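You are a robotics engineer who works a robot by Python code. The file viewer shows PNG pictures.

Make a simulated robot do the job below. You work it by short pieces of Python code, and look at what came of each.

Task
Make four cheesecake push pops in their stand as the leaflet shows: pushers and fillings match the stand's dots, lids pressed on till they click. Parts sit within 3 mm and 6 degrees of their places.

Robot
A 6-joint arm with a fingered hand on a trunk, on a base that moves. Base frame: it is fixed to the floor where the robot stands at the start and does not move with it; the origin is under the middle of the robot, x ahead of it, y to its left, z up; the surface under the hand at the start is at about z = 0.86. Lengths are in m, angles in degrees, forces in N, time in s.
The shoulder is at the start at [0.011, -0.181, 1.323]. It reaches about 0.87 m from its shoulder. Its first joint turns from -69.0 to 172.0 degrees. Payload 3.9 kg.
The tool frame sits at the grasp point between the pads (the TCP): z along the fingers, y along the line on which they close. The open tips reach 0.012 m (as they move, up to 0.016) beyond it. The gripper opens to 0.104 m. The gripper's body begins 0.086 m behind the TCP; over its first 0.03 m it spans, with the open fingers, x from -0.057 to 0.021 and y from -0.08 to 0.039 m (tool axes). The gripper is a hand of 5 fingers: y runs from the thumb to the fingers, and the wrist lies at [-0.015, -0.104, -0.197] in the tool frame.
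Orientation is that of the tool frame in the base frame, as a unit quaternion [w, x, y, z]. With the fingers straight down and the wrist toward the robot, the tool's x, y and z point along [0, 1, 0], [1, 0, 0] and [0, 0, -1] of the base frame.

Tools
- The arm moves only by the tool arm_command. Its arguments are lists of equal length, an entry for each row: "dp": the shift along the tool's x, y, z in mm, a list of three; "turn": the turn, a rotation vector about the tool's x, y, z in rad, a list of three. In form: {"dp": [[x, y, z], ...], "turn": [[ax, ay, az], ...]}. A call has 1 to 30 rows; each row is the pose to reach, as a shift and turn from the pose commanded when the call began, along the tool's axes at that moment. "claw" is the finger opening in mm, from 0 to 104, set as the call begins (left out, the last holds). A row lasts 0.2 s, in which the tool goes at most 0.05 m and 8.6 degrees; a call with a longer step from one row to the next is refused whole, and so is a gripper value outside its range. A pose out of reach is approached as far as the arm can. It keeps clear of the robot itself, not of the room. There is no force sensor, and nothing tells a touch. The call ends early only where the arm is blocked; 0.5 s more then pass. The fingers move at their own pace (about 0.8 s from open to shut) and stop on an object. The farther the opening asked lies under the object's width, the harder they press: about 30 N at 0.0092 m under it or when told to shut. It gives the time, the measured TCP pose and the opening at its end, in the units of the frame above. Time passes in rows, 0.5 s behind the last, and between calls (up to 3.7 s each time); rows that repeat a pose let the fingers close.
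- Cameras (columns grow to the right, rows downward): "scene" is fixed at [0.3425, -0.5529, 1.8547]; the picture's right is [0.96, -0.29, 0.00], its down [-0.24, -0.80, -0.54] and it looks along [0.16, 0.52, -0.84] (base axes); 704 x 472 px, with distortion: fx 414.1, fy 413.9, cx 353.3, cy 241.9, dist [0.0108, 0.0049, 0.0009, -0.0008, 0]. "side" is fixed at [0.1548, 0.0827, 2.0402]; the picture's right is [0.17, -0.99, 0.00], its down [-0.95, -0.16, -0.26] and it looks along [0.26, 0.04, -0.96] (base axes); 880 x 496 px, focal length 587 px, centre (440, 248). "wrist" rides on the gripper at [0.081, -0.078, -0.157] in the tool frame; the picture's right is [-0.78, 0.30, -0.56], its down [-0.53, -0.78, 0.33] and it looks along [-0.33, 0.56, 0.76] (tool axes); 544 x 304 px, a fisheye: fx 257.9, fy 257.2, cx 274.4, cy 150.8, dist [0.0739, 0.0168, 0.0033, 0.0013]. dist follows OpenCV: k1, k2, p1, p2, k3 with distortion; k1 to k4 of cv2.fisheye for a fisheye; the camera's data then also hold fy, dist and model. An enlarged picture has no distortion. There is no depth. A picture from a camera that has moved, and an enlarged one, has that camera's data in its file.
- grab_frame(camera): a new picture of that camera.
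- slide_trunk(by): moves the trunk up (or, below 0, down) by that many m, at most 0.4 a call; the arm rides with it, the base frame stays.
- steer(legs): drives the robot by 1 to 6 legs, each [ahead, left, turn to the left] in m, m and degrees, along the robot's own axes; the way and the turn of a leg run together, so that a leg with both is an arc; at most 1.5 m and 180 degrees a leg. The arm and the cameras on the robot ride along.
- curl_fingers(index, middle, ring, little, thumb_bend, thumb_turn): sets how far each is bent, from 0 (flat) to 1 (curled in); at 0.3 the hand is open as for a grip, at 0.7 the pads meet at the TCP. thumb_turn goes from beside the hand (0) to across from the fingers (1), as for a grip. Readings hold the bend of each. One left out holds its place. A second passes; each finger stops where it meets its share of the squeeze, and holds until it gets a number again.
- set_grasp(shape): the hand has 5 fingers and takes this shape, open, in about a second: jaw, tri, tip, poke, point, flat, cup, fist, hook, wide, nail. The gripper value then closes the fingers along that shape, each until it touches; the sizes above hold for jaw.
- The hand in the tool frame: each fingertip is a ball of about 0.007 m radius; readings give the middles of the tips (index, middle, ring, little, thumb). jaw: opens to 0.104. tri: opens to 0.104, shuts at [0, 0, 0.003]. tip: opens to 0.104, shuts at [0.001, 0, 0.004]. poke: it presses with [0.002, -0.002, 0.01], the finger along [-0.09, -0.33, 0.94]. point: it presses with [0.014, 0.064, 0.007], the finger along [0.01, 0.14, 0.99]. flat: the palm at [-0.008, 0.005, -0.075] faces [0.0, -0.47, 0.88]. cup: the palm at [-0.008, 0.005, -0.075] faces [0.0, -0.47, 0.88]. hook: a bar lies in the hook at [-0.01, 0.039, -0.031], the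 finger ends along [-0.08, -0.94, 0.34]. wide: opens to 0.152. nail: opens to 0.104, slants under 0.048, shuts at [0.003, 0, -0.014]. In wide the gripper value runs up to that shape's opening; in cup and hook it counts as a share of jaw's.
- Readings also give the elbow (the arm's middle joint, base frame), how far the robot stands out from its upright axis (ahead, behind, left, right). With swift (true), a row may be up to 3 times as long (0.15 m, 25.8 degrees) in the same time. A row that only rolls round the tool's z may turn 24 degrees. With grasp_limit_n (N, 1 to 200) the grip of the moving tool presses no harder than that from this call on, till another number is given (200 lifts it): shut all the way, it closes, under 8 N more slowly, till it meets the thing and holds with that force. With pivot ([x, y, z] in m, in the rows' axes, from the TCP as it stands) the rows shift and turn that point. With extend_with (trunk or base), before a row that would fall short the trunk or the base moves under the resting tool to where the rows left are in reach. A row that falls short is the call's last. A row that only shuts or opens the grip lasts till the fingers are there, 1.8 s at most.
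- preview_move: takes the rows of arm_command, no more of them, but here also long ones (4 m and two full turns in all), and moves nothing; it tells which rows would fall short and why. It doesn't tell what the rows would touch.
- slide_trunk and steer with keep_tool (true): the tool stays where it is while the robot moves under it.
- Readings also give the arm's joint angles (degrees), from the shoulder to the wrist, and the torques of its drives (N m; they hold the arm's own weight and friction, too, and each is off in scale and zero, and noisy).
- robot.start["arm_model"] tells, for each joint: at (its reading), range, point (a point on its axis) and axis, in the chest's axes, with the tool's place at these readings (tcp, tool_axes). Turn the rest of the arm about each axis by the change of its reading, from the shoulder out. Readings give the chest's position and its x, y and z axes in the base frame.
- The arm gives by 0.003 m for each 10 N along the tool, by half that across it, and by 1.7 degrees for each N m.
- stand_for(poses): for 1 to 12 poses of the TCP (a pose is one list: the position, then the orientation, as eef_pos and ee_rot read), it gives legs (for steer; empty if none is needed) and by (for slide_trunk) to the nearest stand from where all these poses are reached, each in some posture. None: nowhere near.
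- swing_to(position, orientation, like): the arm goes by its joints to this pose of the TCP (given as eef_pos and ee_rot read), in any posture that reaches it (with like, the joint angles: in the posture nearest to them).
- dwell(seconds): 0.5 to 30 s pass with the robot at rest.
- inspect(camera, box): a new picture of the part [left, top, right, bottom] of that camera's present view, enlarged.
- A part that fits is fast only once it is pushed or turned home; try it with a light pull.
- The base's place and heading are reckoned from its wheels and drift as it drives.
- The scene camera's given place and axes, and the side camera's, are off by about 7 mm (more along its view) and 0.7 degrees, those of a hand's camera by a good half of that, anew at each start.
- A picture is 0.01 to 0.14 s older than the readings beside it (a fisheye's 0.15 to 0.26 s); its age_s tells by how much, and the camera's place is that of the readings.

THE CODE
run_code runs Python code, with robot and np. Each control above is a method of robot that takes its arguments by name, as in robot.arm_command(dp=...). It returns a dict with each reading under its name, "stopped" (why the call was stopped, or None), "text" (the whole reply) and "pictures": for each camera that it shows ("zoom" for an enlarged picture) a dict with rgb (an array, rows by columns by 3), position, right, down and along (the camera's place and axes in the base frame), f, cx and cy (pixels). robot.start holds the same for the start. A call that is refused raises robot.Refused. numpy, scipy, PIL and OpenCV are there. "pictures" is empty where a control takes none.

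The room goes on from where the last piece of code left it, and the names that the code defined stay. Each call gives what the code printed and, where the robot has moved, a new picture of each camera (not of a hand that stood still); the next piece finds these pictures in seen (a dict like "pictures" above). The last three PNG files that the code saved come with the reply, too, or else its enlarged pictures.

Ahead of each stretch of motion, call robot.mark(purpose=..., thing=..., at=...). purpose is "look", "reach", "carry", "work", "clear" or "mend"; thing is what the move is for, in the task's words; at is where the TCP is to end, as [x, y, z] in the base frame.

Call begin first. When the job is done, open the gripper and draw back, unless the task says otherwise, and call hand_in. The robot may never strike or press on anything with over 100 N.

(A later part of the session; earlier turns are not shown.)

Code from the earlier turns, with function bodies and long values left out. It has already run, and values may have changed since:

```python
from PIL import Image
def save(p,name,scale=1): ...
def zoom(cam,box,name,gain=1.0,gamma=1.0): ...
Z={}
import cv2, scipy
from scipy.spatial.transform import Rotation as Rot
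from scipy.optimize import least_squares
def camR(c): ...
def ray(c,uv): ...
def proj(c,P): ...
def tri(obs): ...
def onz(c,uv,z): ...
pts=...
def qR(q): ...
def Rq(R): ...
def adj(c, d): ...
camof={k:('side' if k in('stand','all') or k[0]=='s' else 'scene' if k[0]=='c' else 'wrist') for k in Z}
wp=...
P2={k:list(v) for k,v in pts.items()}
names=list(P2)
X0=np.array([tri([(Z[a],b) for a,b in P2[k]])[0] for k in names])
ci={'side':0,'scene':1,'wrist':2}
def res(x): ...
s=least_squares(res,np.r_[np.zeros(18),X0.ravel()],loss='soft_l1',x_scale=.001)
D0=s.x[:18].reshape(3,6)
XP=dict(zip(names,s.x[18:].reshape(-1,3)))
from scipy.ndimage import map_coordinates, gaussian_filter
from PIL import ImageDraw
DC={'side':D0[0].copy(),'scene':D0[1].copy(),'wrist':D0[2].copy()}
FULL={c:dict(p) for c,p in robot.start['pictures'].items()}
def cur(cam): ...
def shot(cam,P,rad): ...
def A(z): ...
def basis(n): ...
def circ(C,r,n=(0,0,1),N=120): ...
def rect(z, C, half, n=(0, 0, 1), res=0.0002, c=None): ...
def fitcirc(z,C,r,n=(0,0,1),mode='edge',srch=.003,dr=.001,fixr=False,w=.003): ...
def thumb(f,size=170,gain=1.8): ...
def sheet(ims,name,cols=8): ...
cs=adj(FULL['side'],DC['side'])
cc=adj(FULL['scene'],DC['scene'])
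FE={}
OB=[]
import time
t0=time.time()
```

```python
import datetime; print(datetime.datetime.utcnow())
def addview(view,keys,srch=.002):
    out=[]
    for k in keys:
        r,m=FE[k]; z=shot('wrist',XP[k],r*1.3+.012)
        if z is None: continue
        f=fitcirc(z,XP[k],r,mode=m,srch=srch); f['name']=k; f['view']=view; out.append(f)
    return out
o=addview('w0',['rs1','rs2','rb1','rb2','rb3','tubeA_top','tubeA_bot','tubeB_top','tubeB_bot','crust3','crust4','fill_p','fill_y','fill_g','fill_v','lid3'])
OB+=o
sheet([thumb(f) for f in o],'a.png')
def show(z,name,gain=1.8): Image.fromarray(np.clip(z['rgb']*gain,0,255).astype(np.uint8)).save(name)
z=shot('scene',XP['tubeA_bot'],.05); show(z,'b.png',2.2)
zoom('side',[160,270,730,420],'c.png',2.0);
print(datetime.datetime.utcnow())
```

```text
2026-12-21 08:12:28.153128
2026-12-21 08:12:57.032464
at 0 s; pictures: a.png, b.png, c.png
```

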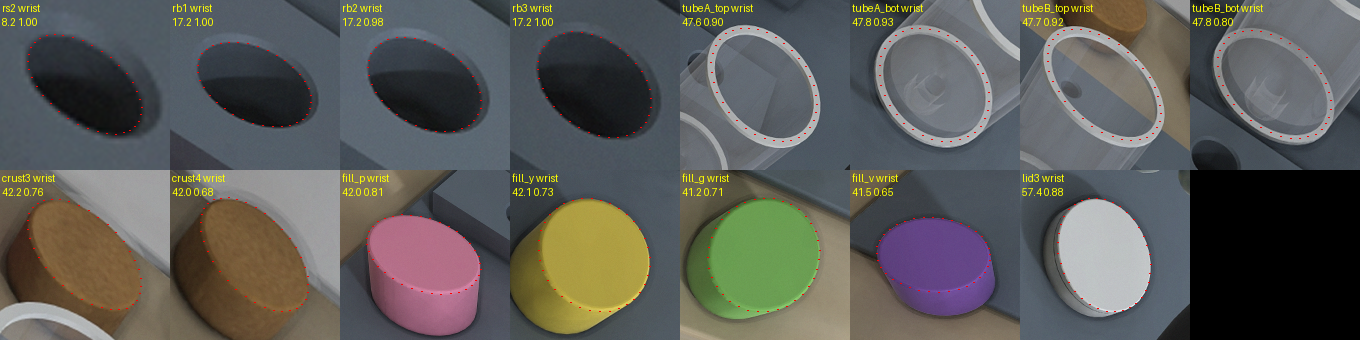

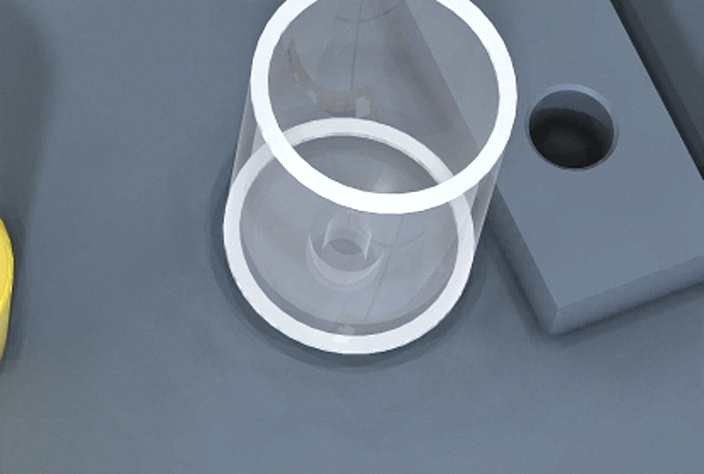

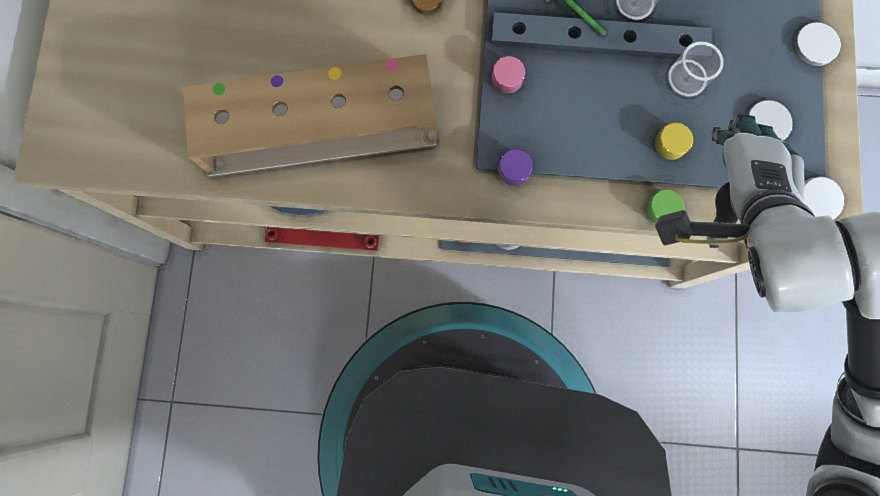

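```python
BAD={('h_g','side'),('h_v','side'),('h_y','side'),('h_p','side'),('lid4','side'),('fill_g','side'),('fill_g','scene'),('fill_g','w0'),('fill_v','w0')}
PLANES=[['dot_g','dot_v','dot_y','dot_p'],['h_g','h_v','h_y','h_p'],['rs1','rs2','rs4'],['rb1','rb2','rb3','rb4'],['crust1','crust2','crust3','crust4'],['tubeA_top','tubeB_top','tubeC_top'],['lid1','lid2','lid3']]
def sig(f):
    k=f['name']; return (.0001 if k.startswith(('dot','tube')) else .00015 if k.startswith(('rs','rb','h_')) else .0004)*(30 if (k,f['view']) in BAD else 1)
def BA0():
    nm=sorted({f['name'] for f in OB}); ix={k:i for i,k in enumerate(nm)}
    def res(x):
        D=x[:18].reshape(3,6); X=x[18:].reshape(-1,3); r=[]
        for f in OB:
            c=adj(f['z'],D[ci[f['z']['cam']]]); P=X[ix[f['name']]]
            r+=list((proj(c,P)-f['uv'])/c['f']*np.linalg.norm(P-c['position'])/sig(f))
        r+=list((D/np.array([[.005,.005,.008,.008,.008,.008]]*2+[[.003,.003,.004,.004,.004,.004]])).ravel())
        for ks in PLANES:
            z=X[[ix[k] for k in ks],2]; r+=list((z-z.mean())/.0001)
        r.append((X[ix['dot_g'],2]-X[ix['h_g'],2]-.001)/.0005)
        for t in 'ABCD': r+=list((X[ix['tube%s_top'%t],:2]-X[ix['tube%s_bot'%t],:2])/.0003)
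        r.append((X[ix['lid4'],2]-X[ix['lid3'],2]+.007)/.001)
        return np.array(r)
    s=least_squares(res,np.r_[DC['side'],DC['scene'],DC['wrist'],np.array([XP[k] for k in nm]).ravel()],loss='soft_l1',x_scale=.001,max_nfev=25)
    return s,nm
s,nm=BA0()
D=s.x[:18].reshape(3,6); print(D*1000,np.sqrt(np.mean(s.fun**2)))
for c in DC: DC[c]=D[ci[c]].copy()
for k,P in zip(nm,s.x[18:].reshape(-1,3)): XP[k]=P; print(k,P)
cs=adj(FULL['side'],DC['side']); cc=adj(FULL['scene'],DC['scene'])
for n,uv in {'front left':(169.5,292),'front':(580,320),'right front':(718,300),'back right':(710,103),'back':(400,84)}.items(): print(n,onz(cs,uv,.865))
print('corner scene',onz(cc,(353,436),.865),onz(cc,(552,352),.865),onz(cc,(243,113),.865))
print('leaflet',tri([(cs,(137.5,13)),(cc,(366,16))]) ,tri([(cs,(394,29)),(cc,(425,96))]),tri([(cs,(397,165)),(cc,(372,176))]))
```

```text
[[  0.7262  -2.7686   9.7264   0.6437   0.621    7.2201]
 [  0.7749   1.5241  -5.3823 -11.5596  -2.2935  -8.9136]
 [ -0.8702   0.2796  -2.5523  -1.0493  -5.5058   0.4731]] 0.5428341625717404
crust1 [0.6317 0.1687 0.8842]
crust2 [0.711  0.1206 0.8842]
crust3 [ 0.8226 -0.0913  0.8842]
crust4 [ 0.8416 -0.1661  0.8842]
dot_g [0.434  0.3924 0.9736]
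dot_p [0.4972 0.1885 0.9737]
dot_v [0.4551 0.3244 0.9736]
dot_y [0.4761 0.2565 0.9737]
fill_g [ 0.3936 -0.1782  0.9004]
fill_p [0.5349 0.0437 0.9071]
fill_v [0.413  0.0177 0.9076]
fill_y [ 0.4799 -0.18    0.9072]
h_g [0.4005 0.3819 0.9726]
h_p [0.4637 0.178  0.9726]
h_v [0.4215 0.3139 0.9726]
h_y [0.4426 0.2459 0.9726]
lid1 [ 0.7499 -0.3392  0.888 ]
lid2 [ 0.6475 -0.3605  0.888 ]
lid3 [ 0.5277 -0.3029  0.888 ]
lid4 [ 0.4367 -0.3756  0.881 ]
rb1 [0.6027 0.0383 0.8904]
rb2 [ 0.6088 -0.0355  0.8904]
rb3 [ 0.6149 -0.1094  0.8903]
rb4 [ 0.621  -0.1833  0.8904]
rs1 [0.6963 0.0461 0.914 ]
rs2 [ 0.7024 -0.0278  0.914 ]
rs4 [ 0.7146 -0.1755  0.914 ]
tubeA_bot [ 0.5702 -0.1915  0.8886]
tubeA_top [ 0.5702 -0.1915  0.9585]
tubeB_bot [ 0.6667 -0.1121  0.8887]
tubeB_top [ 0.6668 -0.1121  0.9585]
tubeC_bot [ 0.7526 -0.2269  0.8885]
tubeC_top [ 0.7526 -0.2269  0.9585]
tubeD_bot [0.7155 0.2191 0.8811]
tubeD_top [0.7157 0.2191 0.9491]
front left [0.2964 0.6603 0.865 ]
front [ 0.3723 -0.164   0.865 ]
right front [ 0.4568 -0.434   0.865 ]
back right [ 0.8976 -0.4004  0.865 ]
back [0.835  0.2841 0.865 ]
corner scene [ 0.3794 -0.438   0.865 ] [ 0.8949 -0.3952  0.865 ] [0.2999 0.665  0.865 ]
leaflet (array([0.7769, 0.761 , 1.083 ]), [0.9, 0.9]) (array([0.7855, 0.2677, 1.133 ]), [0.2, 0.2]) (array([0.6424, 0.2555, 0.8707]), [2.5, 2.5])
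at 0 s; pictures: none, as the robot has not moved
```

```python
AM=robot.start['arm_model']
Q0=np.array(AM['at']); JP=np.array(AM['point']); JA=np.array(AM['axis']); JR=np.array(AM['range'])
JA=np.array([a/np.linalg.norm(a) if np.linalg.norm(a)>0 else a for a in JA])
T0p=np.array(AM['tcp']); T0R=Rot.from_matrix(np.array(AM['tool_axes']).T).as_matrix()
ACT=[0,1,3,4,5,6]
def rod(a,t):
    K=np.array([[0,-a[2],a[1]],[a[2],0,-a[0]],[-a[1],a[0],0]]); return np.eye(3)+np.sin(t)*K+(1-np.cos(t))*K@K
def fk(q):
    R=np.eye(3);p=np.zeros(3);ax=[];pt=[]
    for i in ACT:
        ax.append(R@JA[i]); pt.append(R@JP[i]+p)
        Ri=rod(JA[i],np.radians(q[i]-Q0[i])); p=p+R@(JP[i]-Ri@JP[i]); R=R@Ri
    return R@T0p+p,R@T0R,np.array(ax),np.array(pt)
def rv(R):
    return Rot.from_matrix(R).as_rotvec()
def ikc(p,R,q,it=60):
    q=np.array(q,float)
    for k in range(it):
        P,Rc,ax,pt=fk(q); e=np.r_[p-P,.2*rv(R@Rc.T)]
        n=np.linalg.norm(e)
        if n<2e-5: break
        J=np.vstack([np.cross(ax,P-pt).T,.2*ax.T])
        dq=np.degrees(J.T@np.linalg.solve(J@J.T+(1e-5+.02*n*n)*np.eye(6),e))
        m=np.abs(dq).max(); 
        if m>20: dq*=20/m
        q[ACT]+=dq; q=np.clip(q,JR[:,0],JR[:,1])
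    return q,n
def chest(x,y,h,dz):
    Rz=Rot.from_euler('z',h,degrees=True).as_matrix(); return np.array([x,y,1.3217+dz])+Rz@np.array([-.0257,-.0012,0]),Rz
def ik(p,R,ch,q):
    return ikc(ch[1].T@(np.asarray(p)-ch[0]),ch[1].T@R,q)
def margin(q): return np.minimum(q-JR[:,0],JR[:,1]-q)[ACT].min()
def sv(q):
    P,Rc,ax,pt=fk(q); return np.linalg.svd(np.vstack([np.cross(ax,P-pt).T,.2*ax.T]))[1][-1]
RD=np.array([[0,1,0],[1,0,0],[0,0,-1.]]).T
def ori(yaw=0,lean=0,roll=0):
    # yaw about the vertical; lean>0: fingers point away from the wrist side (about tool x); roll about tool y
    return Rot.from_euler('z',yaw,degrees=True).as_matrix()@RD@rod(np.array([1.,0,0]),-np.radians(lean))@rod(np.array([0,1.,0]),np.radians(roll))
print(ori(0,20,0)[:,2],ori(0,0,30)[:,2])
ch0=chest(-.0027,-.0025,.1,0)
print(ik(robot.start['eef_pos'],qR(robot.start['ee_rot']),ch0,Q0))
poses=[list(XP['crust4'])+Rq(ori(0,10)),list(XP['h_g']+[0,0,.07])+Rq(ori(17)),list(XP['lid4'])+Rq(ori(0)),list(XP['disc_y'])+Rq(ori(0,15,35))]
poses=[[float(v) for v in p] for p in poses]
print(robot.stand_for(poses=poses)['text'])
for p in poses: print(robot.stand_for(poses=[p])['text'])
```

```text
[ 0.342   0.     -0.9397] [ 0.     0.5   -0.866]
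(array([  14.967 ,   34.7568,    0.    ,  133.4506, -146.8218,  104.6335, -156.0185]), np.float64(3.145536705774125e-08))
legs: None
by: None
legs: [[0.075, -0.15, 0.0], [0.0, 0.0, 15.0]]
by: -0.3
legs: [[0.0, 0.0, 60.0]]
by: 0.0
legs: []
by: 0.0
legs: [[0.0, 0.0, 30.0]]
by: -0.3
at 0 s; pictures: scene, wrist, side
```

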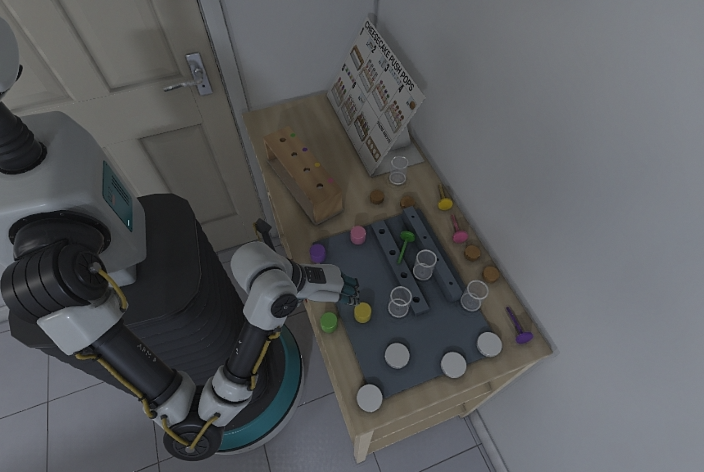

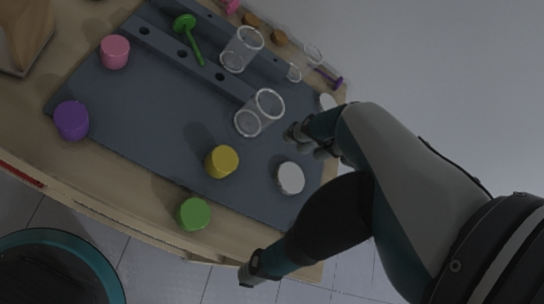

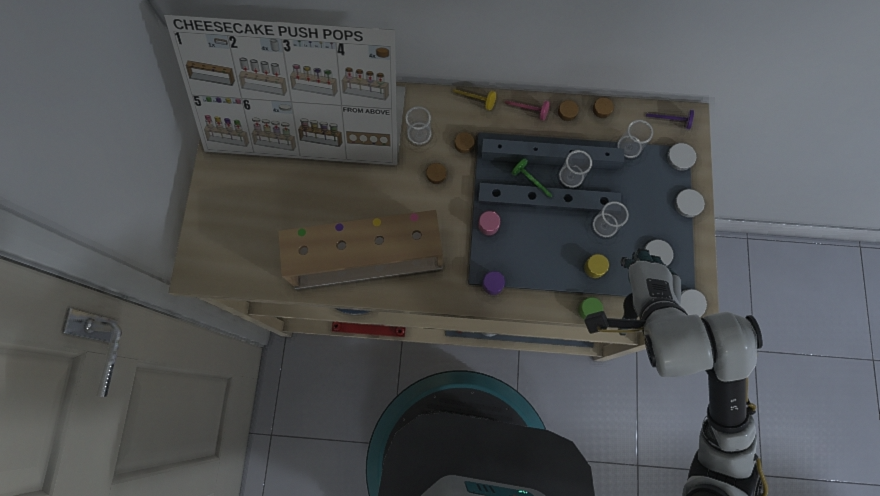

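```python
Z['wall']=zoom('side',[700,180,880,280],'a.png',1.5)
Z['wall2']=zoom('scene',[440,330,570,472],'b.png',2.0)
QA=Q0.copy(); QB=Q0.copy(); QB[4]+=180; QB[5]*=-1; QB[6]+=180
def solve(p,R,ch,br):
    best=None
    for q0 in ([[50,30,0,80,-120,60,-120],[15,34,0,133,-147,105,-156],[60,60,0,60,-90,70,-90]] if br=='A' else [[50,30,0,80,30,-60,30],[15,34,0,120,30,-100,20],[60,60,0,60,80,-60,60]]):
        q,n=ik(p,R,ch,q0)
        if n<1e-3 and (q[5]>0)==(br=='A'): return q
    return None
ch=chest(.035,-.03,65,-.15)
for br in 'AB':
  print(br)
  for k,dz,o in [('h_g',.07,(17,)),('h_g',.07,(45,)),('h_p',.07,(17,)),('h_p',.17,(17,)),('h_g',.1,(17,0,-45)),('h_g',.1,(60,0,-45)),('h_p',.1,(17,0,-45)),('h_p',.1,(60,0,-45)),('tubeA_top',0,(0,)),('tubeC_top',0,(0,)),('tubeD_top',0,(5,)),('crust4',0,(0,10)),('crust4',0,(40,10)),('disc_y',0,(-12,15,20)),('disc_v',0,(-6,15,20)),('lid1',0,(-20,)),('lid4',0,(-30,)),('fill_g',0,(0,)),('fill_v',0,(0,))]:
    q=solve(XP[k]+[0,0,dz],ori(*o),ch,br)
    print(' ',k,o,None if q is None else (np.round(q),round(margin(q)),round(sv(q),3),np.round(ch[0]+ch[1]@fk(q)[3][2],2)))
```

```text
A
  h_g (17,) None
  h_g (45,) None
  h_p (17,) None
  h_p (17,) None
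  h_g (17, 0, -45) None
  h_g (60, 0, -45) None
  h_p (17, 0, -45) None
  h_p (60, 0, -45) None
  tubeA_top (0,) None
  tubeC_top (0,) None
  tubeD_top (5,) (array([  37.,   50.,    0.,   84., -162.,   98., -136.]), 2, np.float64(0.076), array([ 0.5 , -0.06,  1.02]))
  crust4 (0, 10) None
  crust4 (40, 10) None
  disc_y (-12, 15, 20) None
  disc_v (-6, 15, 20) None
  lid1 (-20,) None
  lid4 (-30,) None
  fill_g (0,) None
  fill_v (0,) None
B
  h_g (17,) None
  h_g (45,) (array([  48.,  -20.,    0.,  103.,  -35., -113.,    6.]), 2, np.float64(0.089), array([0.2 , 0.18, 0.99]))
  h_p (17,) None
  h_p (17,) None
  h_g (17, 0, -45) None
  h_g (60, 0, -45) None
  h_p (17, 0, -45) None
  h_p (60, 0, -45) (array([  36.,  -22.,    0.,  131.,  -63., -104.,  -58.]), 1, np.float64(0.064), array([0.18, 0.14, 0.94]))
  tubeA_top (0,) None
  tubeC_top (0,) None
  tubeD_top (5,) (array([  37.,   32.,    0.,   88.,   -0., -102.,   46.]), 13, np.float64(0.077), array([0.44, 0.01, 0.97]))
  crust4 (0, 10) None
  crust4 (40, 10) None
  disc_y (-12, 15, 20) None
  disc_v (-6, 15, 20) None
  lid1 (-20,) None
  lid4 (-30,) None
  fill_g (0,) None
  fill_v (0,) None
at 0 s; pictures: a.png, b.png
```

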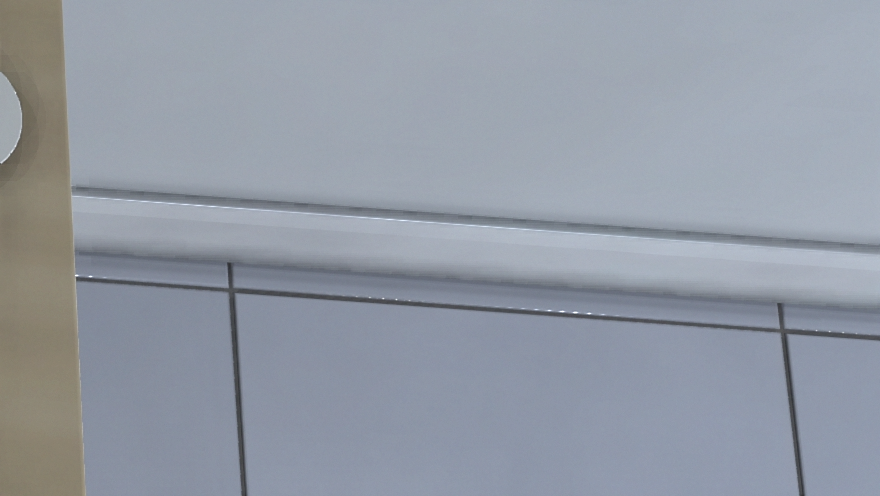

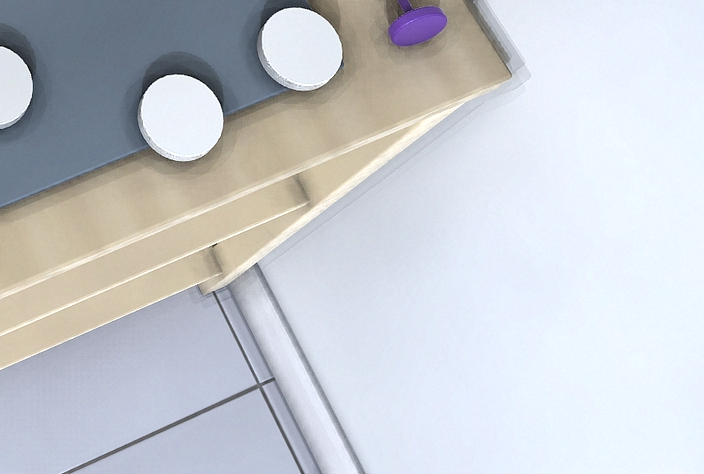

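```python
print('skirting foot',onz(adj(Z['wall'],DC['side']),(229,263),0),onz(adj(Z['wall'],DC['side']),(780,303),0))
a=adj(Z['wall'],DC['side']); b=adj(Z['wall2'],DC['scene'])
def plane(c,u,v):
    o,d1=ray(c,u);_,d2=ray(c,v);n=np.cross(d1,d2);n/=np.linalg.norm(n);return n,n@o
for la,lb in [(((75,186),(880,244)),((260,264),(366,474))),(((75,250),(880,309)),((229,289),(320,474)))]:
    n1,e1=plane(a,*la);n2,e2=plane(b,*lb); print(np.linalg.solve(np.array([n1,n2,[0,1,0]]),[e1,e2,-.5]))
def brod(a,t):
    K=np.array([[0,-a[2],a[1]],[a[2],0,-a[0]],[-a[1],a[0],0]]); return np.eye(3)+np.sin(t)[:,None,None]*K+(1-np.cos(t))[:,None,None]*(K@K)
def bfk(q):
    N=len(q);R=np.tile(np.eye(3),(N,1,1));p=np.zeros((N,3));ax=[];pt=[]
    for i in ACT:
        ax.append(R@JA[i]); pt.append(R@JP[i]+p)
        Ri=brod(JA[i],np.radians(q[:,i]-Q0[i])); p=p+np.einsum('nij,nj->ni',R,JP[i]-Ri@JP[i]); R=R@Ri
    return R@T0p+p,R@T0R,np.stack(ax,1),np.stack(pt,1)
def bik(p,R,q0,it=30):
    q=np.tile(np.array(q0,float),(len(p),1)) if np.ndim(q0)==1 else np.array(q0,float)
    for k in range(it):
        P,Rc,ax,pt=bfk(q); e=np.c_[p-P,.2*Rot.from_matrix(R@Rc.transpose(0,2,1)).as_rotvec()]
        n=np.linalg.norm(e,axis=1)
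        Jt=np.concatenate([np.cross(ax,P[:,None]-pt),.2*ax],2); J=Jt.transpose(0,2,1)
        dq=np.degrees((Jt@np.linalg.solve(J@Jt+(1e-5+.02*n*n)[:,None,None]*np.eye(6),e[...,None]))[...,0])
        dq*=np.minimum(1,25/np.maximum(np.abs(dq).max(1),1e-9))[:,None]
        q[:,ACT]+=dq; q[:,3]=np.clip(q[:,3],5,170)
    q=(q+180)%360-180
    m=np.minimum(q-JR[:,0],JR[:,1]-q)[:,ACT].min(1); m=np.minimum(m,q[:,3]-15); m[n>1e-3]=-99
    return q,m,pt
SEED={'A':[40,35,0,90,-150,80,-150],'B':[40,20,0,90,20,-80,30]}
items={'h_g':(XP['h_g']+[0,0,.08],[(y,) for y in (-10,5,20,35,50)]),'h_p':(XP['h_p']+[0,0,.08],[(y,) for y in (-10,5,20,35,50)]),
'tA':(XP['tubeA_top'],[(y,) for y in range(-60,61,20)]),'tC':(XP['tubeC_top'],[(y,) for y in range(-60,61,20)]),'tD':(XP['tubeD_top'],[(y,) for y in (-20,-5,10)]),
'c3':(XP['crust3'],[(y,10) for y in range(-40,61,20)]),'c4':(XP['crust4'],[(y,10) for y in range(-40,61,20)]),
'py':(XP['disc_y'],[(-12,15,r) for r in (0,20,40)]),'pv':(XP['disc_v'],[(-6,15,r) for r in (0,20,40)]),
'l1':(XP['lid1'],[(y,) for y in range(-60,61,20)]),'l4':(XP['lid4'],[(y,) for y in range(-60,61,20)]),'fg':(XP['fill_g'],[(y,) for y in range(-60,61,20)]),'fv':(XP['fill_v'],[(y,) for y in range(-60,61,20)])}
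def scan(stands,items,br):
    PP=[];RR=[];idx=[]
    for si,st in enumerate(stands):
        c,Rz=chest(*st)
        for ki,(k,(P,os)) in enumerate(items.items()):
            for o in os:
                PP.append(Rz.T@(P-c)); RR.append(Rz.T@(ori(*o) if isinstance(o,tuple) else o)); idx.append((si,ki))
    q,m,pt=bik(np.array(PP),np.array(RR),SEED[br]); idx=np.array(idx)
    ok=(q[:,5]>0)==(br=='A'); m=np.where(ok,m,-99)
    M=np.full((len(stands),len(items)),-99.); np.maximum.at(M,(idx[:,0],idx[:,1]),m); return M
stands=[(.035-.08*y,y,h,dz) for y in (-.2,-.1,0,.1) for h in (15,30,45,60,75) for dz in (.03,-.05,-.12,-.2,-.28)]
t0=time.time()
for br in 'AB':
    M=scan(stands,items,br); print(br,list(items),time.time()-t0)
    M4=M.reshape(-1,5,len(items)).max(1)
    for i in range(len(M4)): print(stands[i*5][1:3],np.round(M4[i]).astype(int))
```

```text
skirting foot [ 0.9399 -0.9111  0.    ] [ 0.9735 -1.3119  0.    ]
[ 0.9292 -0.5     0.0757]
[ 0.8746 -0.5     0.0945]
A ['h_g', 'h_p', 'tA', 'tC', 'tD', 'c3', 'c4', 'py', 'pv', 'l1', 'l4', 'fg', 'fv'] 4.228665828704834
(-0.2, 15) [-99 -15  23  23 -99   2   9  -8  12  27  43  17 -14]
(-0.2, 30) [-99  -7  19  38 -99  20  25   9  17  35   5   9  -5]
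(-0.2, 45) [ -3   0  29  41 -99  31  25  19  42  47  10  14   9]
(-0.2, 60) [ 8 10 20 31 11 35 40 11  7 29  4 -2 17]
(-0.2, 75) [ 16   8 -99 -99   7  35  27  11  13 -99 -19  -5   8]
(-0.1, 15) [-25 -11  38  25 -99  13   8   3  12  28  38  29  -1]
(-0.1, 30) [-11  -4  29  34   2  26  25  19  17  36   5  11   9]
(-0.1, 45) [ -2   3  15  43  16  30  30  11  36  28 -99  -6  11]
(-0.1, 60) [ 10   6 -99  37   6  36  34  20  16  27 -99  -2   8]
(-0.1, 75) [  9  18 -99 -99   8  30  25  26   3 -99 -34  10  -1]
(0, 15) [-23  -8  42  25   4  17  13  13   8  25  34  37  20]
(0, 30) [-10   1  36  34  15  30  23  13  15  28 -99   1  13]
(0, 45) [  1   5 -99  39   7  34  27  22  26  32 -99   6  16]
(0, 60) [ 10  14 -99 -99   4  22  21  11  -4  12 -46   1  -4]
(0, 75) [  1   8 -99 -51  34  26  25  24  11   2 -16 -20   6]
(0.1, 15) [-20   2  43  22  12  17   8  14 -99   9  35  20  31]
(0.1, 30) [-10   8  34  28   7  23  16  27  -1  20 -99   9  18]
(0.1, 45) [  0  15 -99  45   1  28  39  47 -99  23 -55 -99  -1]
(0.1, 60) [  3   4 -99   2  29  29  31  21 -10  10  -9 -99   7]
(0.1, 75) [ 12 -44 -99  -3  30  15  12  14  -9  -7  -1 -37   0]
B ['h_g', 'h_p', 'tA', 'tC', 'tD', 'c3', 'c4', 'py', 'pv', 'l1', 'l4', 'fg', 'fv'] 8.334888935089111
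(-0.2, 15) [-99 -29  18  29 -99  12  19 -99  47  38  23  -2 -28]
(-0.2, 30) [-99 -18  30  44 -99  33  42  15  64  52  22  12 -16]
(-0.2, 45) [-12  -5  23  56 -99  53  55  32  62  60  16   8  -1]
(-0.2, 60) [ 1  8 15 41 23 63 60 54 35 32  4 12 16]
(-0.2, 75) [ 13  15 -99 -99  36  52  50  54   9 -99 -19  11  18]
(-0.1, 15) [-36 -27  30  37 -99  23  29   8  45  45  31  15 -17]
(-0.1, 30) [-23 -15  28  48 -99  43  46  24  60  55  21  10  -2]
(-0.1, 45) [-13  -4  18  60  20  57  60  46  54  52 -99  13  16]
(-0.1, 60) [  0  14 -99  33  36  59  51  60  25  16 -99  11  13]
(-0.1, 75) [ 14   8 -99 -99  39  40  43  51   8 -13 -34   5  15]
(0, 15) [-35 -20  36  40  -2  31  31  18  30  44  31  16   3]
(0, 30) [-25 -11  26  55  13  51  47  37  50  56 -99  17  15]
(0, 45) [-13  10 -99  44  28  62  62  56  43  51 -99  10  12]
(0, 60) [ -2   9 -99 -99  40  50  46  64 -99  -5 -37   2  15]
(0, 75) [ 15  -5 -99 -99  43  30  20  52 -19   0  -6 -19   9]
(0.1, 15) [-37 -12  44  42   7  37  20  29 -99  32  37  22  19]
(0.1, 30) [-24   7  29  53  21  50  45  52  22  49 -99  16  15]
(0.1, 45) [-13   9 -99  37  39  61  55  61  29  43 -35 -99  17]
(0.1, 60) [  4  -1 -99   2  42  44  33  53 -99  20 -12 -99  10]
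(0.1, 75) [  8 -99 -84   1  37   8  16  23 -99   1  -4 -37   1]
at 0 s; pictures: none, as the robot has not moved
```

```python
Y=lambda a,b,s=15,*r:[(y,)+r for y in range(a,b+1,s)]
items={'h_g':(XP['h_g']+[0,0,.10],Y(15,75)),'h_p':(XP['h_p']+[0,0,.10],Y(15,75)),
'pu_g':(XP['h_g']+[0,0,.18],Y(-30,180,30,0,-55)),'pu_p':(XP['h_p']+[0,0,.18],Y(-30,180,30,0,-55)),
'tA':(XP['tubeA_top']+[0,0,.03],Y(-30,90,20)),'tC':(XP['tubeC_top'],Y(-30,60,20)),'tD':(XP['tubeD_top'],Y(-5,25)),
'c3':(XP['crust3'],Y(-20,60,20,10)),'c4':(XP['crust4'],Y(-20,60,20,10)),
'py':(XP['disc_y'],[(-12,15,r) for r in (15,30)]),'pv':(XP['disc_v'],[(-6,15,r) for r in (15,30)]),
'l1':(XP['lid1'],Y(-40,60,20)),'l4':(XP['lid4']+[0,0,.02],Y(-60,120,20)),'fg':(XP['fill_g']+[0,0,.03],Y(-40,140,20)),'fv':(XP['fill_v']+[0,0,.03],Y(0,120,20))}
DZ=(.03,-.05,-.12,-.2)
stands=[(x-.08*y,y,h,dz) for x in (.03,-.04) for y in (-.3,-.2,-.1,0) for h in (35,45,55,65,75) for dz in DZ]
for br in 'AB':
    M=scan(stands,items,br); print(br,list(items))
    M4=M.reshape(-1,len(DZ),len(items)).max(1)
    for i in np.argsort(-M4.min(1))[:8]:
        print(np.round(stands[i*len(DZ)][:3],3),np.round(M4[i]).astype(int))
    for i in np.argsort(-M4.min(1))[:2]:
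        for j in range(len(DZ)): print('   ',np.round(stands[i*len(DZ)+j],3),np.round(M[i*len(DZ)+j]).astype(int))
```

```text
A ['h_g', 'h_p', 'pu_g', 'pu_p', 'tA', 'tC', 'tD', 'c3', 'c4', 'py', 'pv', 'l1', 'l4', 'fg', 'fv']
[ 0.046 -0.2   55.   ] [ 5 12 21 40 20 42  1 36 29  5 17 31  9 26 32]
[ 0.038 -0.1   35.   ] [-7  3  7 25 53 38  3 29 26  4 18 37 17 38 28]
[ 0.054 -0.3   55.   ] [-99  10  11  30  33  29 -99  31  30  12  16  38   2  33  27]
[ 0.054 -0.3   35.   ] [-99  -5 -99  11  29  28 -99  10  17 -99  23  40  42  28  12]
[ 0.054 -0.3   65.   ] [-99  13  21  41  21  34 -99  32  35  11  13  26   9  35  35]
[ 0.054 -0.3   75.   ] [  2   6  27  45 -99 -99  -9  30  31   2   2 -99   6  -9  38]
[ 0.046 -0.2   35.   ] [-99  -3  -3  14  36  35 -99  23  25  11  19  37  19  31  18]
[ 0.054 -0.3   45.   ] [-99   1 -99  21  38  21 -99  19  19   5  47  42  -1  30  20]
    [ 0.046 -0.2   55.     0.03 ] [  5  12  21  40  20  37 -99  18  11   5  17  31   9  26  32]
    [ 0.046 -0.2   55.    -0.05 ] [  5   3  21  31   7  42 -10  18  29   2 -99 -99 -99 -10  24]
    [ 0.046 -0.2   55.    -0.12 ] [  4   2  21  24   6  22   1  29  22  -2 -99 -99 -99 -15  17]
    [ 0.046 -0.2   55.    -0.2  ] [  4  -4  16  16 -11  12   1  36  29  -5 -99 -99 -99 -16   7]
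    [ 0.038 -0.1   35.     0.03 ] [ -9   2   7  25  48  31 -99   9  -1 -99  -5  25  17  38  28]
    [ 0.038 -0.1   35.    -0.05 ] [-10   3   7  18  53  38   3  16  14   4   8  29 -99  33  18]
    [ 0.038 -0.1   35.    -0.12 ] [-10  -3   7  13  18  33   1  29  18  -1  18  37 -99 -11  10]
    [ 0.038 -0.1   35.    -0.2  ] [ -7  -9   7   9   3  28   3  24  26  -3   2  32 -99 -11   1]
B ['h_g', 'h_p', 'pu_g', 'pu_p', 'tA', 'tC', 'tD', 'c3', 'c4', 'py', 'pv', 'l1', 'l4', 'fg', 'fv']
[ 0.046 -0.2   55.   ] [ 0 11 15 22 13 45 18 59 64 43 44 40  9  7 21]
[ 0.038 -0.1   35.   ] [-17  -6   1   9  34  52  12  48  50  27  64  63  16  18  13]
[ 0.054 -0.3   55.   ] [-99   6   3  16  24  55 -99  54  57  31  52  54  14  16  16]
[ 0.054 -0.3   35.   ] [-99 -11 -99   6  25  41 -99  29  37 -99  59  51  23  10  -3]
[ 0.054 -0.3   65.   ] [-99  17  11  30  12  37 -99  61  62  45  32  34  10  11  28]
[ 0.054 -0.3   75.   ] [ 14  21  31  37 -99 -99   5  60  50  49   7 -99   4  11  26]
[ 0.046 -0.2   35.   ] [-99 -10 -14   4  30  47 -99  40  44  18  63  59  17  15   5]
[ 0.054 -0.3   45.   ] [-99  -3 -99  14  31  47 -99  42  47   8  63  64  19  13   7]
    [ 0.046 -0.2   55.     0.03 ] [ -1  11  14  22  13  45 -99  41  43   2  44  40   9   7  21]
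    [ 0.046 -0.2   55.    -0.05 ] [ -2   6  14  15 -13  17   4  57  58  34 -99 -99 -99   0  12]
    [ 0.046 -0.2   55.    -0.12 ] [ -2   1  14  10 -20  11  16  59  64  41 -99 -99 -99  -1   3]
    [ 0.046 -0.2   55.    -0.2  ] [  0  -2  15   5 -38   2  18  50  59  43 -99 -99 -99 -11  -1]
    [ 0.038 -0.1   35.     0.03 ] [-19  -6  -2   9  34  52 -99  23  17 -99  26  55  16  18  13]
    [ 0.038 -0.1   35.    -0.05 ] [-20  -7  -2   2   7  44   5  43  40  26  46  63 -99  10   4]
    [ 0.038 -0.1   35.    -0.12 ] [-20  -6  -1  -2  -5  36  12  48  50  27  57  57 -99  -3  -5]
    [ 0.038 -0.1   35.    -0.2  ] [-17  -9   1  -3 -20  24  12  42  45  27  64  54 -99  -8 -17]
at 0 s; pictures: none, as the robot has not moved
```

```python
SEEDS=[[40,35,0,90,-150,80,-150],[10,70,0,110,-120,70,-150],[55,-10,0,70,-150,80,-130]]
def bikm(PP,RR):
    best=None
    for sd in SEEDS:
        q,m,pt=bik(PP,RR,sd,25); m=np.where(q[:,5]>0,m,-99)
        if best is None: best=[q,m,pt]
        else:
            u=m>best[1]+1e-3; best[0][u]=q[u];best[1][u]=m[u];best[2][u]=pt[u]
    return best
def scan(stands,items):
    PP=[];RR=[];idx=[]
    for si,st in enumerate(stands):
        c,Rz=chest(*st)
        for ki,(k,(P,os)) in enumerate(items.items()):
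            for o in os:
                PP.append(Rz.T@(P-c)); RR.append(Rz.T@(ori(*o) if isinstance(o,tuple) else o)); idx.append((si,ki))
    q,m,pt=bikm(np.array(PP),np.array(RR)); idx=np.array(idx)
    M=np.full((len(stands),len(items)),-99.); np.maximum.at(M,(idx[:,0],idx[:,1]),m); return M
it2={k:items[k] for k in ['h_g','h_p','tA','tD','c4','py','pv','l1','l4','fg']}
it2['h_g']=(XP['h_g']+[0,0,.08],Y(35,75,10)); it2['tD']=(XP['tubeD_top'],Y(-5,45,10))
DZ=(.03,-.04,-.11)
stands=[(x-.08*y,y,h,dz) for x in (.03,) for y in (-.22,-.18,-.14,-.10,-.05) for h in (45,50,55,60,65,70) for dz in DZ]
M=scan(stands,it2); print(list(it2))
M4=M.reshape(-1,len(DZ),len(it2))
for i in range(len(M4)): print(np.round(stands[i*len(DZ)][:3],3),np.round(M4[i].max(0)).astype(int),np.round(M4[i,0]).astype(int))
```

```text
['h_g', 'h_p', 'tA', 'tD', 'c4', 'py', 'pv', 'l1', 'l4', 'fg']
[ 0.048 -0.22  45.   ] [-99   2  44 -99  24  11  37  45   9  34] [-99   2  44 -99   4 -99  21  35   6  34]
[ 0.048 -0.22  50.   ] [  1   5  22 -99  25  13  32  41  13  38] [  0   5  22 -99   3 -99  23  36  13  38]
[ 0.048 -0.22  55.   ] [ 5 11 20 -7 28  9 34 34 17 35] [  5  11  20 -99  11   9  34  34  17  35]
[ 0.048 -0.22  60.   ] [ 8  9 22  5 26 12  1 27  5 -2] [  8   9  12 -99  16  12   1  27   5  -2]
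[ 0.048 -0.22  65.   ] [ 11   5 -99   7  31   5  19  19 -11 -10] [ 11   5 -99  -6  21   5  19  19 -11 -10]
[ 0.048 -0.22  70.   ] [  9   8 -99   3  25  -2   8 -99 -19 -10] [  9   7 -99   1  25  -2   8 -99 -19 -10]
[ 0.044 -0.18  45.   ] [ -1   1  41 -99  27  10  37  42  14  35] [ -1   0  41 -99   9 -99  15  34  14  35]
[ 0.044 -0.18  50.   ] [ 1  7 19  2 24  5 37 38 12 36] [  1   7  16 -99   3   3  -5  37  12  36]
[ 0.044 -0.18  55.   ] [  5  10  16   9  28   9   8  28 -99  -7] [  5  10  16 -99  10   9   8  28 -99  -7]
[ 0.044 -0.18  60.   ] [  8   5 -99   6  32   3  -6  32 -99 -10] [  8   5 -99   0  15   3  -6  32 -99 -10]
[ 0.044 -0.18  65.   ] [ 10   6 -99   5  37  -3  19   1 -99  -5] [ 10   5 -99   5  20  -3  19   1 -99  -5]
[ 0.044 -0.18  70.   ] [  8  13 -99   3  25  -3  10 -27 -37  -7] [  7  13 -99   2  25  -8  10 -27 -37  -7]
[ 0.041 -0.14  45.   ] [-4  6 17  7 30  6 19 42  5 37] [ -4   5  17 -99  16   6  19  28   5  37]
[ 0.041 -0.14  50.   ] [  1  10  19   9  30   7  23  34 -99  -8] [  1  10  19   1  11   7  23  34 -99  -8]
[ 0.041 -0.14  55.   ] [  5   6 -99   6  30   1 -99  28 -99  -9] [  5   6 -99   6   8   1 -99  28 -99 -13]
[ 0.041 -0.14  60.   ] [  9   4 -99   2  37  -4 -99  23 -99  -6] [  9   2 -99   2  13  -4 -99  23 -99  -6]
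[ 0.041 -0.14  65.   ] [ 10  11 -99   4  29  -2  24  13 -99  -2] [  9  11 -99   3  18  -9  24  13 -99  -2]
[ 0.041 -0.14  70.   ] [  6  21 -99   9  29   2  16   1 -48   3] [  6  21 -99   8  24 -14  16   1 -48   3]
[ 0.038 -0.1   45.   ] [ -4  11  19   7  27   4  35  40 -99  -7] [ -4  11  19   3  13   4  11  26 -99 -11]
[ 0.038 -0.1   50.   ] [ -1   7 -99   6  30  -1  28  35 -99  -8] [ -1   7 -99   6  19  -1  17  35 -99 -10]
[ 0.038 -0.1   55.   ] [  5   2 -99   2  35  -4 -99  32 -99  -3] [  5   2 -99   2  18  -5 -99  32 -99  -3]
[ 0.038 -0.1   60.   ] [ 11  10 -99   2  29  -1 -99   4 -99   3] [ 11   8 -99   1  20 -10 -99   4 -99   3]
[ 0.038 -0.1   65.   ] [  8  18 -99   7  25   3  13   6 -99   3] [  7  18 -99   5  25 -14  13   6 -99   3]
[ 0.038 -0.1   70.   ] [  4  22 -99  12  26   6   5   5 -48   3] [  3  22 -99  10  26 -13   5   5 -48   3]
[ 0.034 -0.05  45.   ] [  0   7 -99   7  21  -3  23  36 -99  -2] [  0   7 -99   7   8  -5 -99  36 -99  -2]
[ 0.034 -0.05  50.   ] [  0   2 -99   5  29   0  30  32 -99   3] [  0   2 -99   5  15  -9 -99  32 -99   3]
[ 0.034 -0.05  55.   ] [  5   9 -99   1  33   3   1  22 -99   3] [  5   9 -99   1  23 -10 -99  22 -99   3]
[ 0.034 -0.05  60.   ] [  8  19 -99   6  32   5 -99  19 -99   3] [  8  18 -99   2  32 -10 -99  19 -99   3]
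[ 0.034 -0.05  65.   ] [  5  20 -99  13  33   7  14  10 -56  -1] [  4  19 -99   7  33 -11  14  10 -56  -1]
[ 0.034 -0.05  70.   ] [  1  15 -99  22  24  18  11   3 -48  -9] [ -2  14 -99  14  24  -8  11 -26 -48  -9]
at 0 s; pictures: none, as the robot has not moved
```

```python
SB=[[40,20,0,90,20,-80,30],[10,70,0,110,60,-70,30],[55,-10,0,70,0,-80,30]]
def bikb(PP,RR,br):
    best=None
    for sd in (SEEDS if br=='A' else SB):
        q,m,pt=bik(PP,RR,sd,25); m=np.where((q[:,5]>0)==(br=='A'),m,-99)
        if br=='A':
            q[:,4]=np.where(q[:,4]>60,q[:,4]-360,q[:,4]); q[:,6]=np.where(q[:,6]>60,q[:,6]-360,q[:,6])
            m=np.minimum(m,np.minimum(q[:,4]+164,q[:,6]+172))
        if best is None: best=[q,m,pt]
        else:
            u=m>best[1]+1e-3; best[0][u]=q[u];best[1][u]=m[u];best[2][u]=pt[u]
    return best
def table(st,items,brs='AB'):
    c,Rz=chest(*st)
    for k,(P,os) in items.items():
        PP=np.array([Rz.T@(P-c)]*len(os)); RR=np.array([Rz.T@(ori(*o) if isinstance(o,tuple) else o) for o in os])
        out=[bikb(PP,RR,br) for br in brs]
        for i,o in enumerate(os):
            print(k,o if isinstance(o,tuple) else i,' | '.join('%s m%d'%(np.round(r[0][i][ACT]).astype(int),r[1][i]) if r[1][i]>-90 else '-' for r in out))
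it3={'h_g':(XP['h_g']+[0,0,.08],Y(15,75,20)),'h_p':(XP['h_p']+[0,0,.08],Y(15,75,20)),'tA':(XP['tubeA_top'],Y(-30,90,30)),'tC':(XP['tubeC_top'],Y(-30,60,30)),'tD':(XP['tubeD_top'],Y(-5,45,25)),'c4':(XP['crust4'],Y(-20,60,40,10)),'py':items['py'],'pv':items['pv'],'l1':(XP['lid1'],Y(-30,60,30)),'l4':(XP['lid4'],Y(-60,90,30)),'fg':(XP['fill_g'],Y(-30,120,30))}
table((.044,-.18,57,.0),it3)
```

```text
h_g (15,) [  60  -20   51 -221   89 -130] m-56 | [ 63 -29  30 -47 -81  68] m-5
h_g (35,) [  53  -18   63 -210   84 -152] m-45 | [ 55 -28  46 -41 -76  42] m-5
h_g (55,) [  51  -14   65 -194   80 -172] m-30 | [ 52 -26  55 -28 -74  17] m-3
h_g (75,) [  52   -9   61 -178   78 -192] m-20 | [ 53 -23  59 -11 -76  -5] m0
h_p (15,) [  30   -6  111 -211  108 -155] m-47 | [ 31 -24  95 -48 -95  32] m-1
h_p (35,) [  29    3  111 -190  105 -164] m-26 | [ 29 -21 102 -34 -94  13] m1
h_p (55,) [  29   11  108 -170  100 -175] m-5 | [ 29 -15 107 -16 -98  -3] m7
h_p (75,) [  30   17  102 -153   95 -190] m-18 | [  30   -8  108    3 -103  -15] m12
tA (-30,) [ -22   83  120 -139   93  -59] m21 | [ -22   48  130    9 -111  107] m4
tA (0,) - | -
tA (30,) - | -
tA (60,) - | -
tA (90,) - | -
tC (-30,) [  -8   77   83 -139   77  -92] m24 | [-10  63  97  25 -86  97] m28
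tC (0,) - | -
tC (30,) - | -
tC (60,) - | -
tD (-5,) - | -
tD (20,) [  58   17   32 -187   58 -153] m-23 | [ 60   5  24 -20 -54  41] m9
tD (45,) [  58   21   28 -164   51 -188] m-16 | [ 57   9  33   2 -54   5] m18
c4 (-20, 10) [  20   50   58 -175   62 -116] m-11 | [ 20  36  56 -11 -61  73] m40
c4 (20, 10) [   8   57   50 -125   29 -174] m-2 | [  6  48  67  25 -37  33] m51
c4 (60, 10) - | [ 26  54  39  86 -51 -59] m24
py (-12, 15, 15) [  39   28   47 -198   48 -111] m-33 | [ 40  17  33 -38 -41  88] m18
py (-12, 15, 30) [  30   32   52 -188   35 -104] m-23 | [ 31  20  43 -33 -30  95] m27
pv (-6, 15, 15) [ -39   82   61 -164    9  -66] m0 | [ -38   76   52 -103   -1 -132] m27
pv (-6, 15, 30) - | -
l1 (-30,) - | -
l1 (0,) - | -
l1 (30,) - | -
l1 (60,) - | [-51  92  58 177 -34 -88] m-13
l4 (-60,) - | -
l4 (-30,) - | -
l4 (0,) - | -
l4 (30,) - | -
l4 (60,) - | -
l4 (90,) - | -
fg (-30,) [ -27   33  143 -189  119  -82] m-24 | [-28 -15 131 -49 -92  73] m8
fg (0,) [ -38   49  146 -180   97  -88] m-16 | [-39  -9 138 -36 -75  52] m5
fg (30,) [ -51   76  146 -178   72  -83] m-14 | [-51  12 143 -16 -62  42] m1
fg (60,) - | -
fg (90,) - | -
fg (120,) - | -
at 0 s; pictures: none, as the robot has not moved
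```

```python
SB=[[40,10,0,90,0,-80,30],[0,60,0,100,30,-70,60]]
def scanB(stands,items):
    PP=[];RR=[];idx=[]
    OS={k:np.array([ori(*o) if isinstance(o,tuple) else o for o in v[1]]) for k,v in items.items()}
    for si,st in enumerate(stands):
        c,Rz=chest(*st)
        for ki,(k,(P,os)) in enumerate(items.items()):
            if np.linalg.norm(P-c-Rz@[.04,-.178,0])>.88: continue
            PP+= [Rz.T@(P-c)]*len(os); RR+=list(Rz.T@OS[k]); idx+=[(si,ki)]*len(os)
    q,m,pt=bikb(np.array(PP),np.array(RR),'B'); idx=np.array(idx)
    m=np.minimum(m,85-q[:,1]); m=np.minimum(m,-q[:,5]-10)
    M=np.full((len(stands),len(items)),-99.); np.maximum.at(M,(idx[:,0],idx[:,1]),m); return M
it4={'h_g':(XP['h_g']+[0,0,.09],Y(35,75,20)),'h_v':(XP['h_v']+[0,0,.09],Y(35,75,20)),'h_p':(XP['h_p']+[0,0,.09],Y(35,75,20)),
'tA':(XP['tubeA_top'],Y(-30,60,30)),'tB':(XP['tubeB_top'],Y(-30,60,30)),'tC':(XP['tubeC_top'],Y(-30,30,30)),'tD':(XP['tubeD_top'],Y(-5,25,15)),
'c4':(XP['crust4'],Y(-20,40,30,10)),'py':(XP['disc_y'],[(-12,15,15)]),'pv':(XP['disc_v'],[(-6,15,15)]),
'l1':(XP['lid1'],Y(-40,20,30)),'l4':(XP['lid4'],Y(-70,20,30)),'fg':(XP['fill_g'],Y(-40,50,30)),'fv':(XP['fill_v'],Y(0,90,30))}
DZ=(.03,-.08)
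stands=[(x-.075*y,y,h,dz) for x in (.03,-.05,-.13) for y in (-.3,-.2,-.1,0,.1,.2) for h in (10,20,30,40,50,60,70) for dz in DZ]
t0=time.time(); M=scanB(stands,it4); print(list(it4),time.time()-t0)
M4=M.reshape(-1,len(DZ),len(it4)).max(1)
for i in range(len(M4)):
    if M4[i,2]>0 or (M4[i,3:]>3).sum()>=11: print(np.round(stands[i*len(DZ)][:3],3),np.round(M4[i]).astype(int))
```

```text
['h_g', 'h_v', 'h_p', 'tA', 'tB', 'tC', 'tD', 'c4', 'py', 'pv', 'l1', 'l4', 'fg', 'fv'] 6.432564973831177
[ 0.052 -0.3   50.   ] [-99 -99   1  25  41  48 -99  46 -99  28  47  20   8   7]
[ 0.052 -0.3   60.   ] [-99   5  11  20  41  37 -99  45 -99  15  31  16  11  19]
[ 0.052 -0.3   70.   ] [-99  14  24  15  26  23 -99  35  21   8  12  12  13  29]
[ 0.045 -0.2   50.   ] [ -5  -4   5  20  40  38 -99  47  20   9  37  13  10  19]
[ 0.045 -0.2   60.   ] [ 3  6 17  7 31 25 24 40 37 -9 19  5 11 21]
[ 0.045 -0.2   70.   ] [ 13  17  16 -99  16 -99  39  37  49   4 -99 -16  11  17]
[ 0.038 -0.1   40.   ] [-15 -13   0  20  41  41  17  44  29  18  44  15  12  22]
[ 0.038 -0.1   50.   ] [ -6  -3  10  17  35  30  28  44  41  -1  27 -99  15  16]
[ 0.038 -0.1   60.   ] [  4   9  12 -99  22 -99  39  39  51 -99 -99 -99  11  14]
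[ 0.038 -0.1   70.   ] [ 16  16  11 -99 -99 -99  47  25  37   8 -99 -37   8  17]
[ 0.03  0.   30.  ] [-24 -20   1  25  46  46  15  38  27  25  39 -99  16  20]
[ 0.03  0.   40.  ] [-15  -9   6 -99  37  36  25  45  39  16  35 -99  12  14]
[ 0.03  0.   50.  ] [ -5   3  11 -99  20 -99  37  32  47 -99  17 -99   9  15]
[ 0.03  0.   60.  ] [  8  10   6 -99 -99 -99  46  29  36 -99 -99 -43  -6  11]
[ 0.022  0.1   30.   ] [-22 -12   4 -99  40  43  24  26  38 -99  33 -99  13  18]
[ 0.022  0.1   40.   ] [-11   1   7 -99  25  22  36  37  42 -99  22 -99 -99  12]
[ 0.015  0.2   10.   ] [-34 -20   0  41  46   1  14 -99  15 -99 -99  33  26  24]
[ 0.015  0.2   20.   ] [-23  -8   6  25  45  31  24 -99  32 -99 -99 -99 -99  27]
[ 0.015  0.2   30.   ] [-11  -3   4 -99  34  29  35 -99  37 -99 -99 -99 -99  13]
[-0.028 -0.3   40.   ] [-99 -99   1  36  35  41 -99 -99 -99  28  48  26  15   8]
[-0.028 -0.3   50.   ] [-99 -99  11  39  46  45 -99 -99 -99  29  41  21  21  19]
[-0.028 -0.3   60.   ] [-99 -99  21  30  47  41 -99  20 -99  19  39  17  21  32]
[-0.028 -0.3   70.   ] [-99  23  29   9  35  32 -99  32 -99   0  27   1  20  37]
[-0.035 -0.2   40.   ] [-99  -3   5  41  43  40 -99 -99 -99  26  45  26  20  19]
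[-0.035 -0.2   50.   ] [-99   6  17  33  48  44 -99  15 -99  21  39  16  22  32]
[-0.035 -0.2   60.   ] [ 12  16  23  16  38  35 -99  34 -99   4  32 -99  17  30]
[-0.035 -0.2   70.   ] [ 22  28  24 -99  23 -99 -99  30  13  -7  14 -99  13  26]
[-0.042 -0.1   30.   ] [-12  -9   2  42  41  41 -99 -99 -99 -99  33  31  21  21]
[-0.042 -0.1   40.   ] [ -4  -1  14  34  48  42 -99 -99 -99 -99  37  21  20  29]
[-0.042 -0.1   50.   ] [  5  10  18  25  42  39 -99  21  -9  19  30 -99  15  27]
[-0.042 -0.1   60.   ] [ 15  22  22 -99  28  16  26  27  25   2  24 -99  13  27]
[-0.042 -0.1   70.   ] [ 26  22  20 -99 -99 -99  43  14  38 -99  11 -53  -5  20]
[-0.05  0.   20.  ] [-19 -14   1  44  40  13 -99 -99 -99 -99 -99  39  25  19]
[-0.05  0.   30.  ] [-11  -5  10  41  48  36 -99 -99 -99 -99   3  29  25  27]
[-0.05  0.   40.  ] [ -1   6  14  28  44  37  14 -99  -5 -99  28 -99  19  27]
[-0.05  0.   50.  ] [ 10  16  21 -99  33  28  37  -5  27 -99  14 -99   5  21]
[-0.05  0.   60.  ] [ 19  17  14 -99 -99   2  40  25  36 -99   8 -53 -99  16]
[-0.058  0.1   10.   ] [-24 -17   3  45  37 -99 -99 -99 -99 -99 -99  44  37  27]
[-0.058  0.1   20.   ] [-15  -7  10  45  45 -99 -99 -99 -99 -99 -99  35  29  30]
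[-0.058  0.1   30.   ] [ -6   4  14  34  48  13  19 -99 -99 -99 -99 -99  23  33]
[-0.058  0.1   40.   ] [  6  10  22 -99  38  30  39 -99  19 -99 -99 -99 -99  20]
[-0.058  0.1   50.   ] [ 12  14   9 -99   3  22  40 -99  31 -99 -99 -32 -99  16]
[-0.065  0.2   10.   ] [-17  -6   8  51  36 -99 -99 -99 -99 -99 -99  45  39  34]
[-0.065  0.2   20.   ] [ -6   4  12  42  40 -99  12 -99 -99 -99 -99  29  29  33]
[-0.065  0.2   30.   ] [  6   9  25  20  45 -99  35 -99 -99 -99 -99 -99 -99  23]
[-0.108 -0.3   50.   ] [-99 -99  18  47  41   4 -99 -99 -99 -99  17  31  31  28]
[-0.108 -0.3   60.   ] [-99 -99  29  34  42  31 -99 -99 -99 -99  31  24  28  41]
[-0.108 -0.3   70.   ] [-99 -99  36  18  41  28 -99 -99 -99 -99  23 -99  23  50]
[-0.115 -0.2   30.   ] [-99 -99   5  39  21 -99 -99 -99 -99 -99 -99  40  33  16]
[-0.115 -0.2   40.   ] [-99 -99  14  46  41 -99 -99 -99 -99 -99 -99  35  30  27]
[-0.115 -0.2   50.   ] [-99  10  25  39  43  22 -99 -99 -99 -99  16  24  30  36]
[-0.115 -0.2   60.   ] [-99  24  30  23  43  26 -99 -99 -99 -99  20 -99  24  44]
[-0.115 -0.2   70.   ] [ 27  36  31 -99  33  20 -99 -99 -99 -99   9 -99   9  34]
[-0.122 -0.1   20.   ] [-99 -99   2  37  10 -99 -99 -99 -99 -99 -99  48  39  16]
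[-0.122 -0.1   30.   ] [-99   0  11  46  34 -99 -99 -99 -99 -99 -99  38  32  26]
[-0.122 -0.1   40.   ] [  4   9  23  44  40 -99 -99 -99 -99 -99 -99  22  29  35]
[-0.122 -0.1   50.   ] [ 14  19  25  29  46  21 -99 -99 -99 -99 -99 -99  23  42]
[-0.122 -0.1   60.   ] [ 25  29  28 -99  37  25 -99 -99 -99 -99  11 -99  21  30]
[-0.122 -0.1   70.   ] [ 32  29  28 -99   9  20 -99 -99 -99 -99  11 -99 -99  27]
[-0.13  0.   10.  ] [-20 -11   0  36 -99 -99 -99 -99 -99 -99 -99  47  37  17]
[-0.13  0.   20.  ] [ -8  -4  10  46  20 -99 -99 -99 -99 -99 -99  47  40  25]
[-0.13  0.   30.  ] [  0   5  18  48  39 -99 -99 -99 -99 -99 -99  30  31  38]
[-0.13  0.   40.  ] [  9  16  22  36  40 -99 -99 -99 -99 -99 -99  11  25  41]
[-0.13  0.   50.  ] [ 20  24  26 -99  41 -99 -99 -99 -99 -99 -99 -99 -99  31]
[-0.13  0.   60.  ] [ 26  24  27 -99  20  14 -99 -99 -99 -99 -99 -50 -99  25]
[-0.138  0.1   10.   ] [-12  -6  10  38 -99 -99 -99 -99 -99 -99 -99  48  47  28]
[-0.138  0.1   20.   ] [ -4   3  18  50  12 -99 -99 -99 -99 -99 -99  41  39  36]
[-0.138  0.1   30.   ] [  6  15  21  44  36 -99 -99 -99 -99 -99 -99  29  35  40]
[-0.138  0.1   40.   ] [ 18  20  25  21  36 -99 -99 -99 -99 -99 -99 -99 -99  31]
[-0.138  0.1   50.   ] [ 21  21  24   2  30 -99 -99 -99 -99 -99 -99  -7 -99  23]
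[-0.145  0.2   10.   ] [ -5   4  18  33 -99 -99 -99 -99 -99 -99 -99  38  50  38]
[-0.145  0.2   20.   ] [  5  12  20  40 -99 -99 -99 -99 -99 -99 -99  33  42  43]
[-0.145  0.2   30.   ] [ 14  17  24  35  14 -99 -99 -99 -99 -99 -99  27  -7  35]
[-0.145  0.2   40.   ] [ 18  19  26  12  32 -99 -99 -99 -99 -99 -99  14 -99   5]
at 0 s; pictures: none, as the robot has not moved
```

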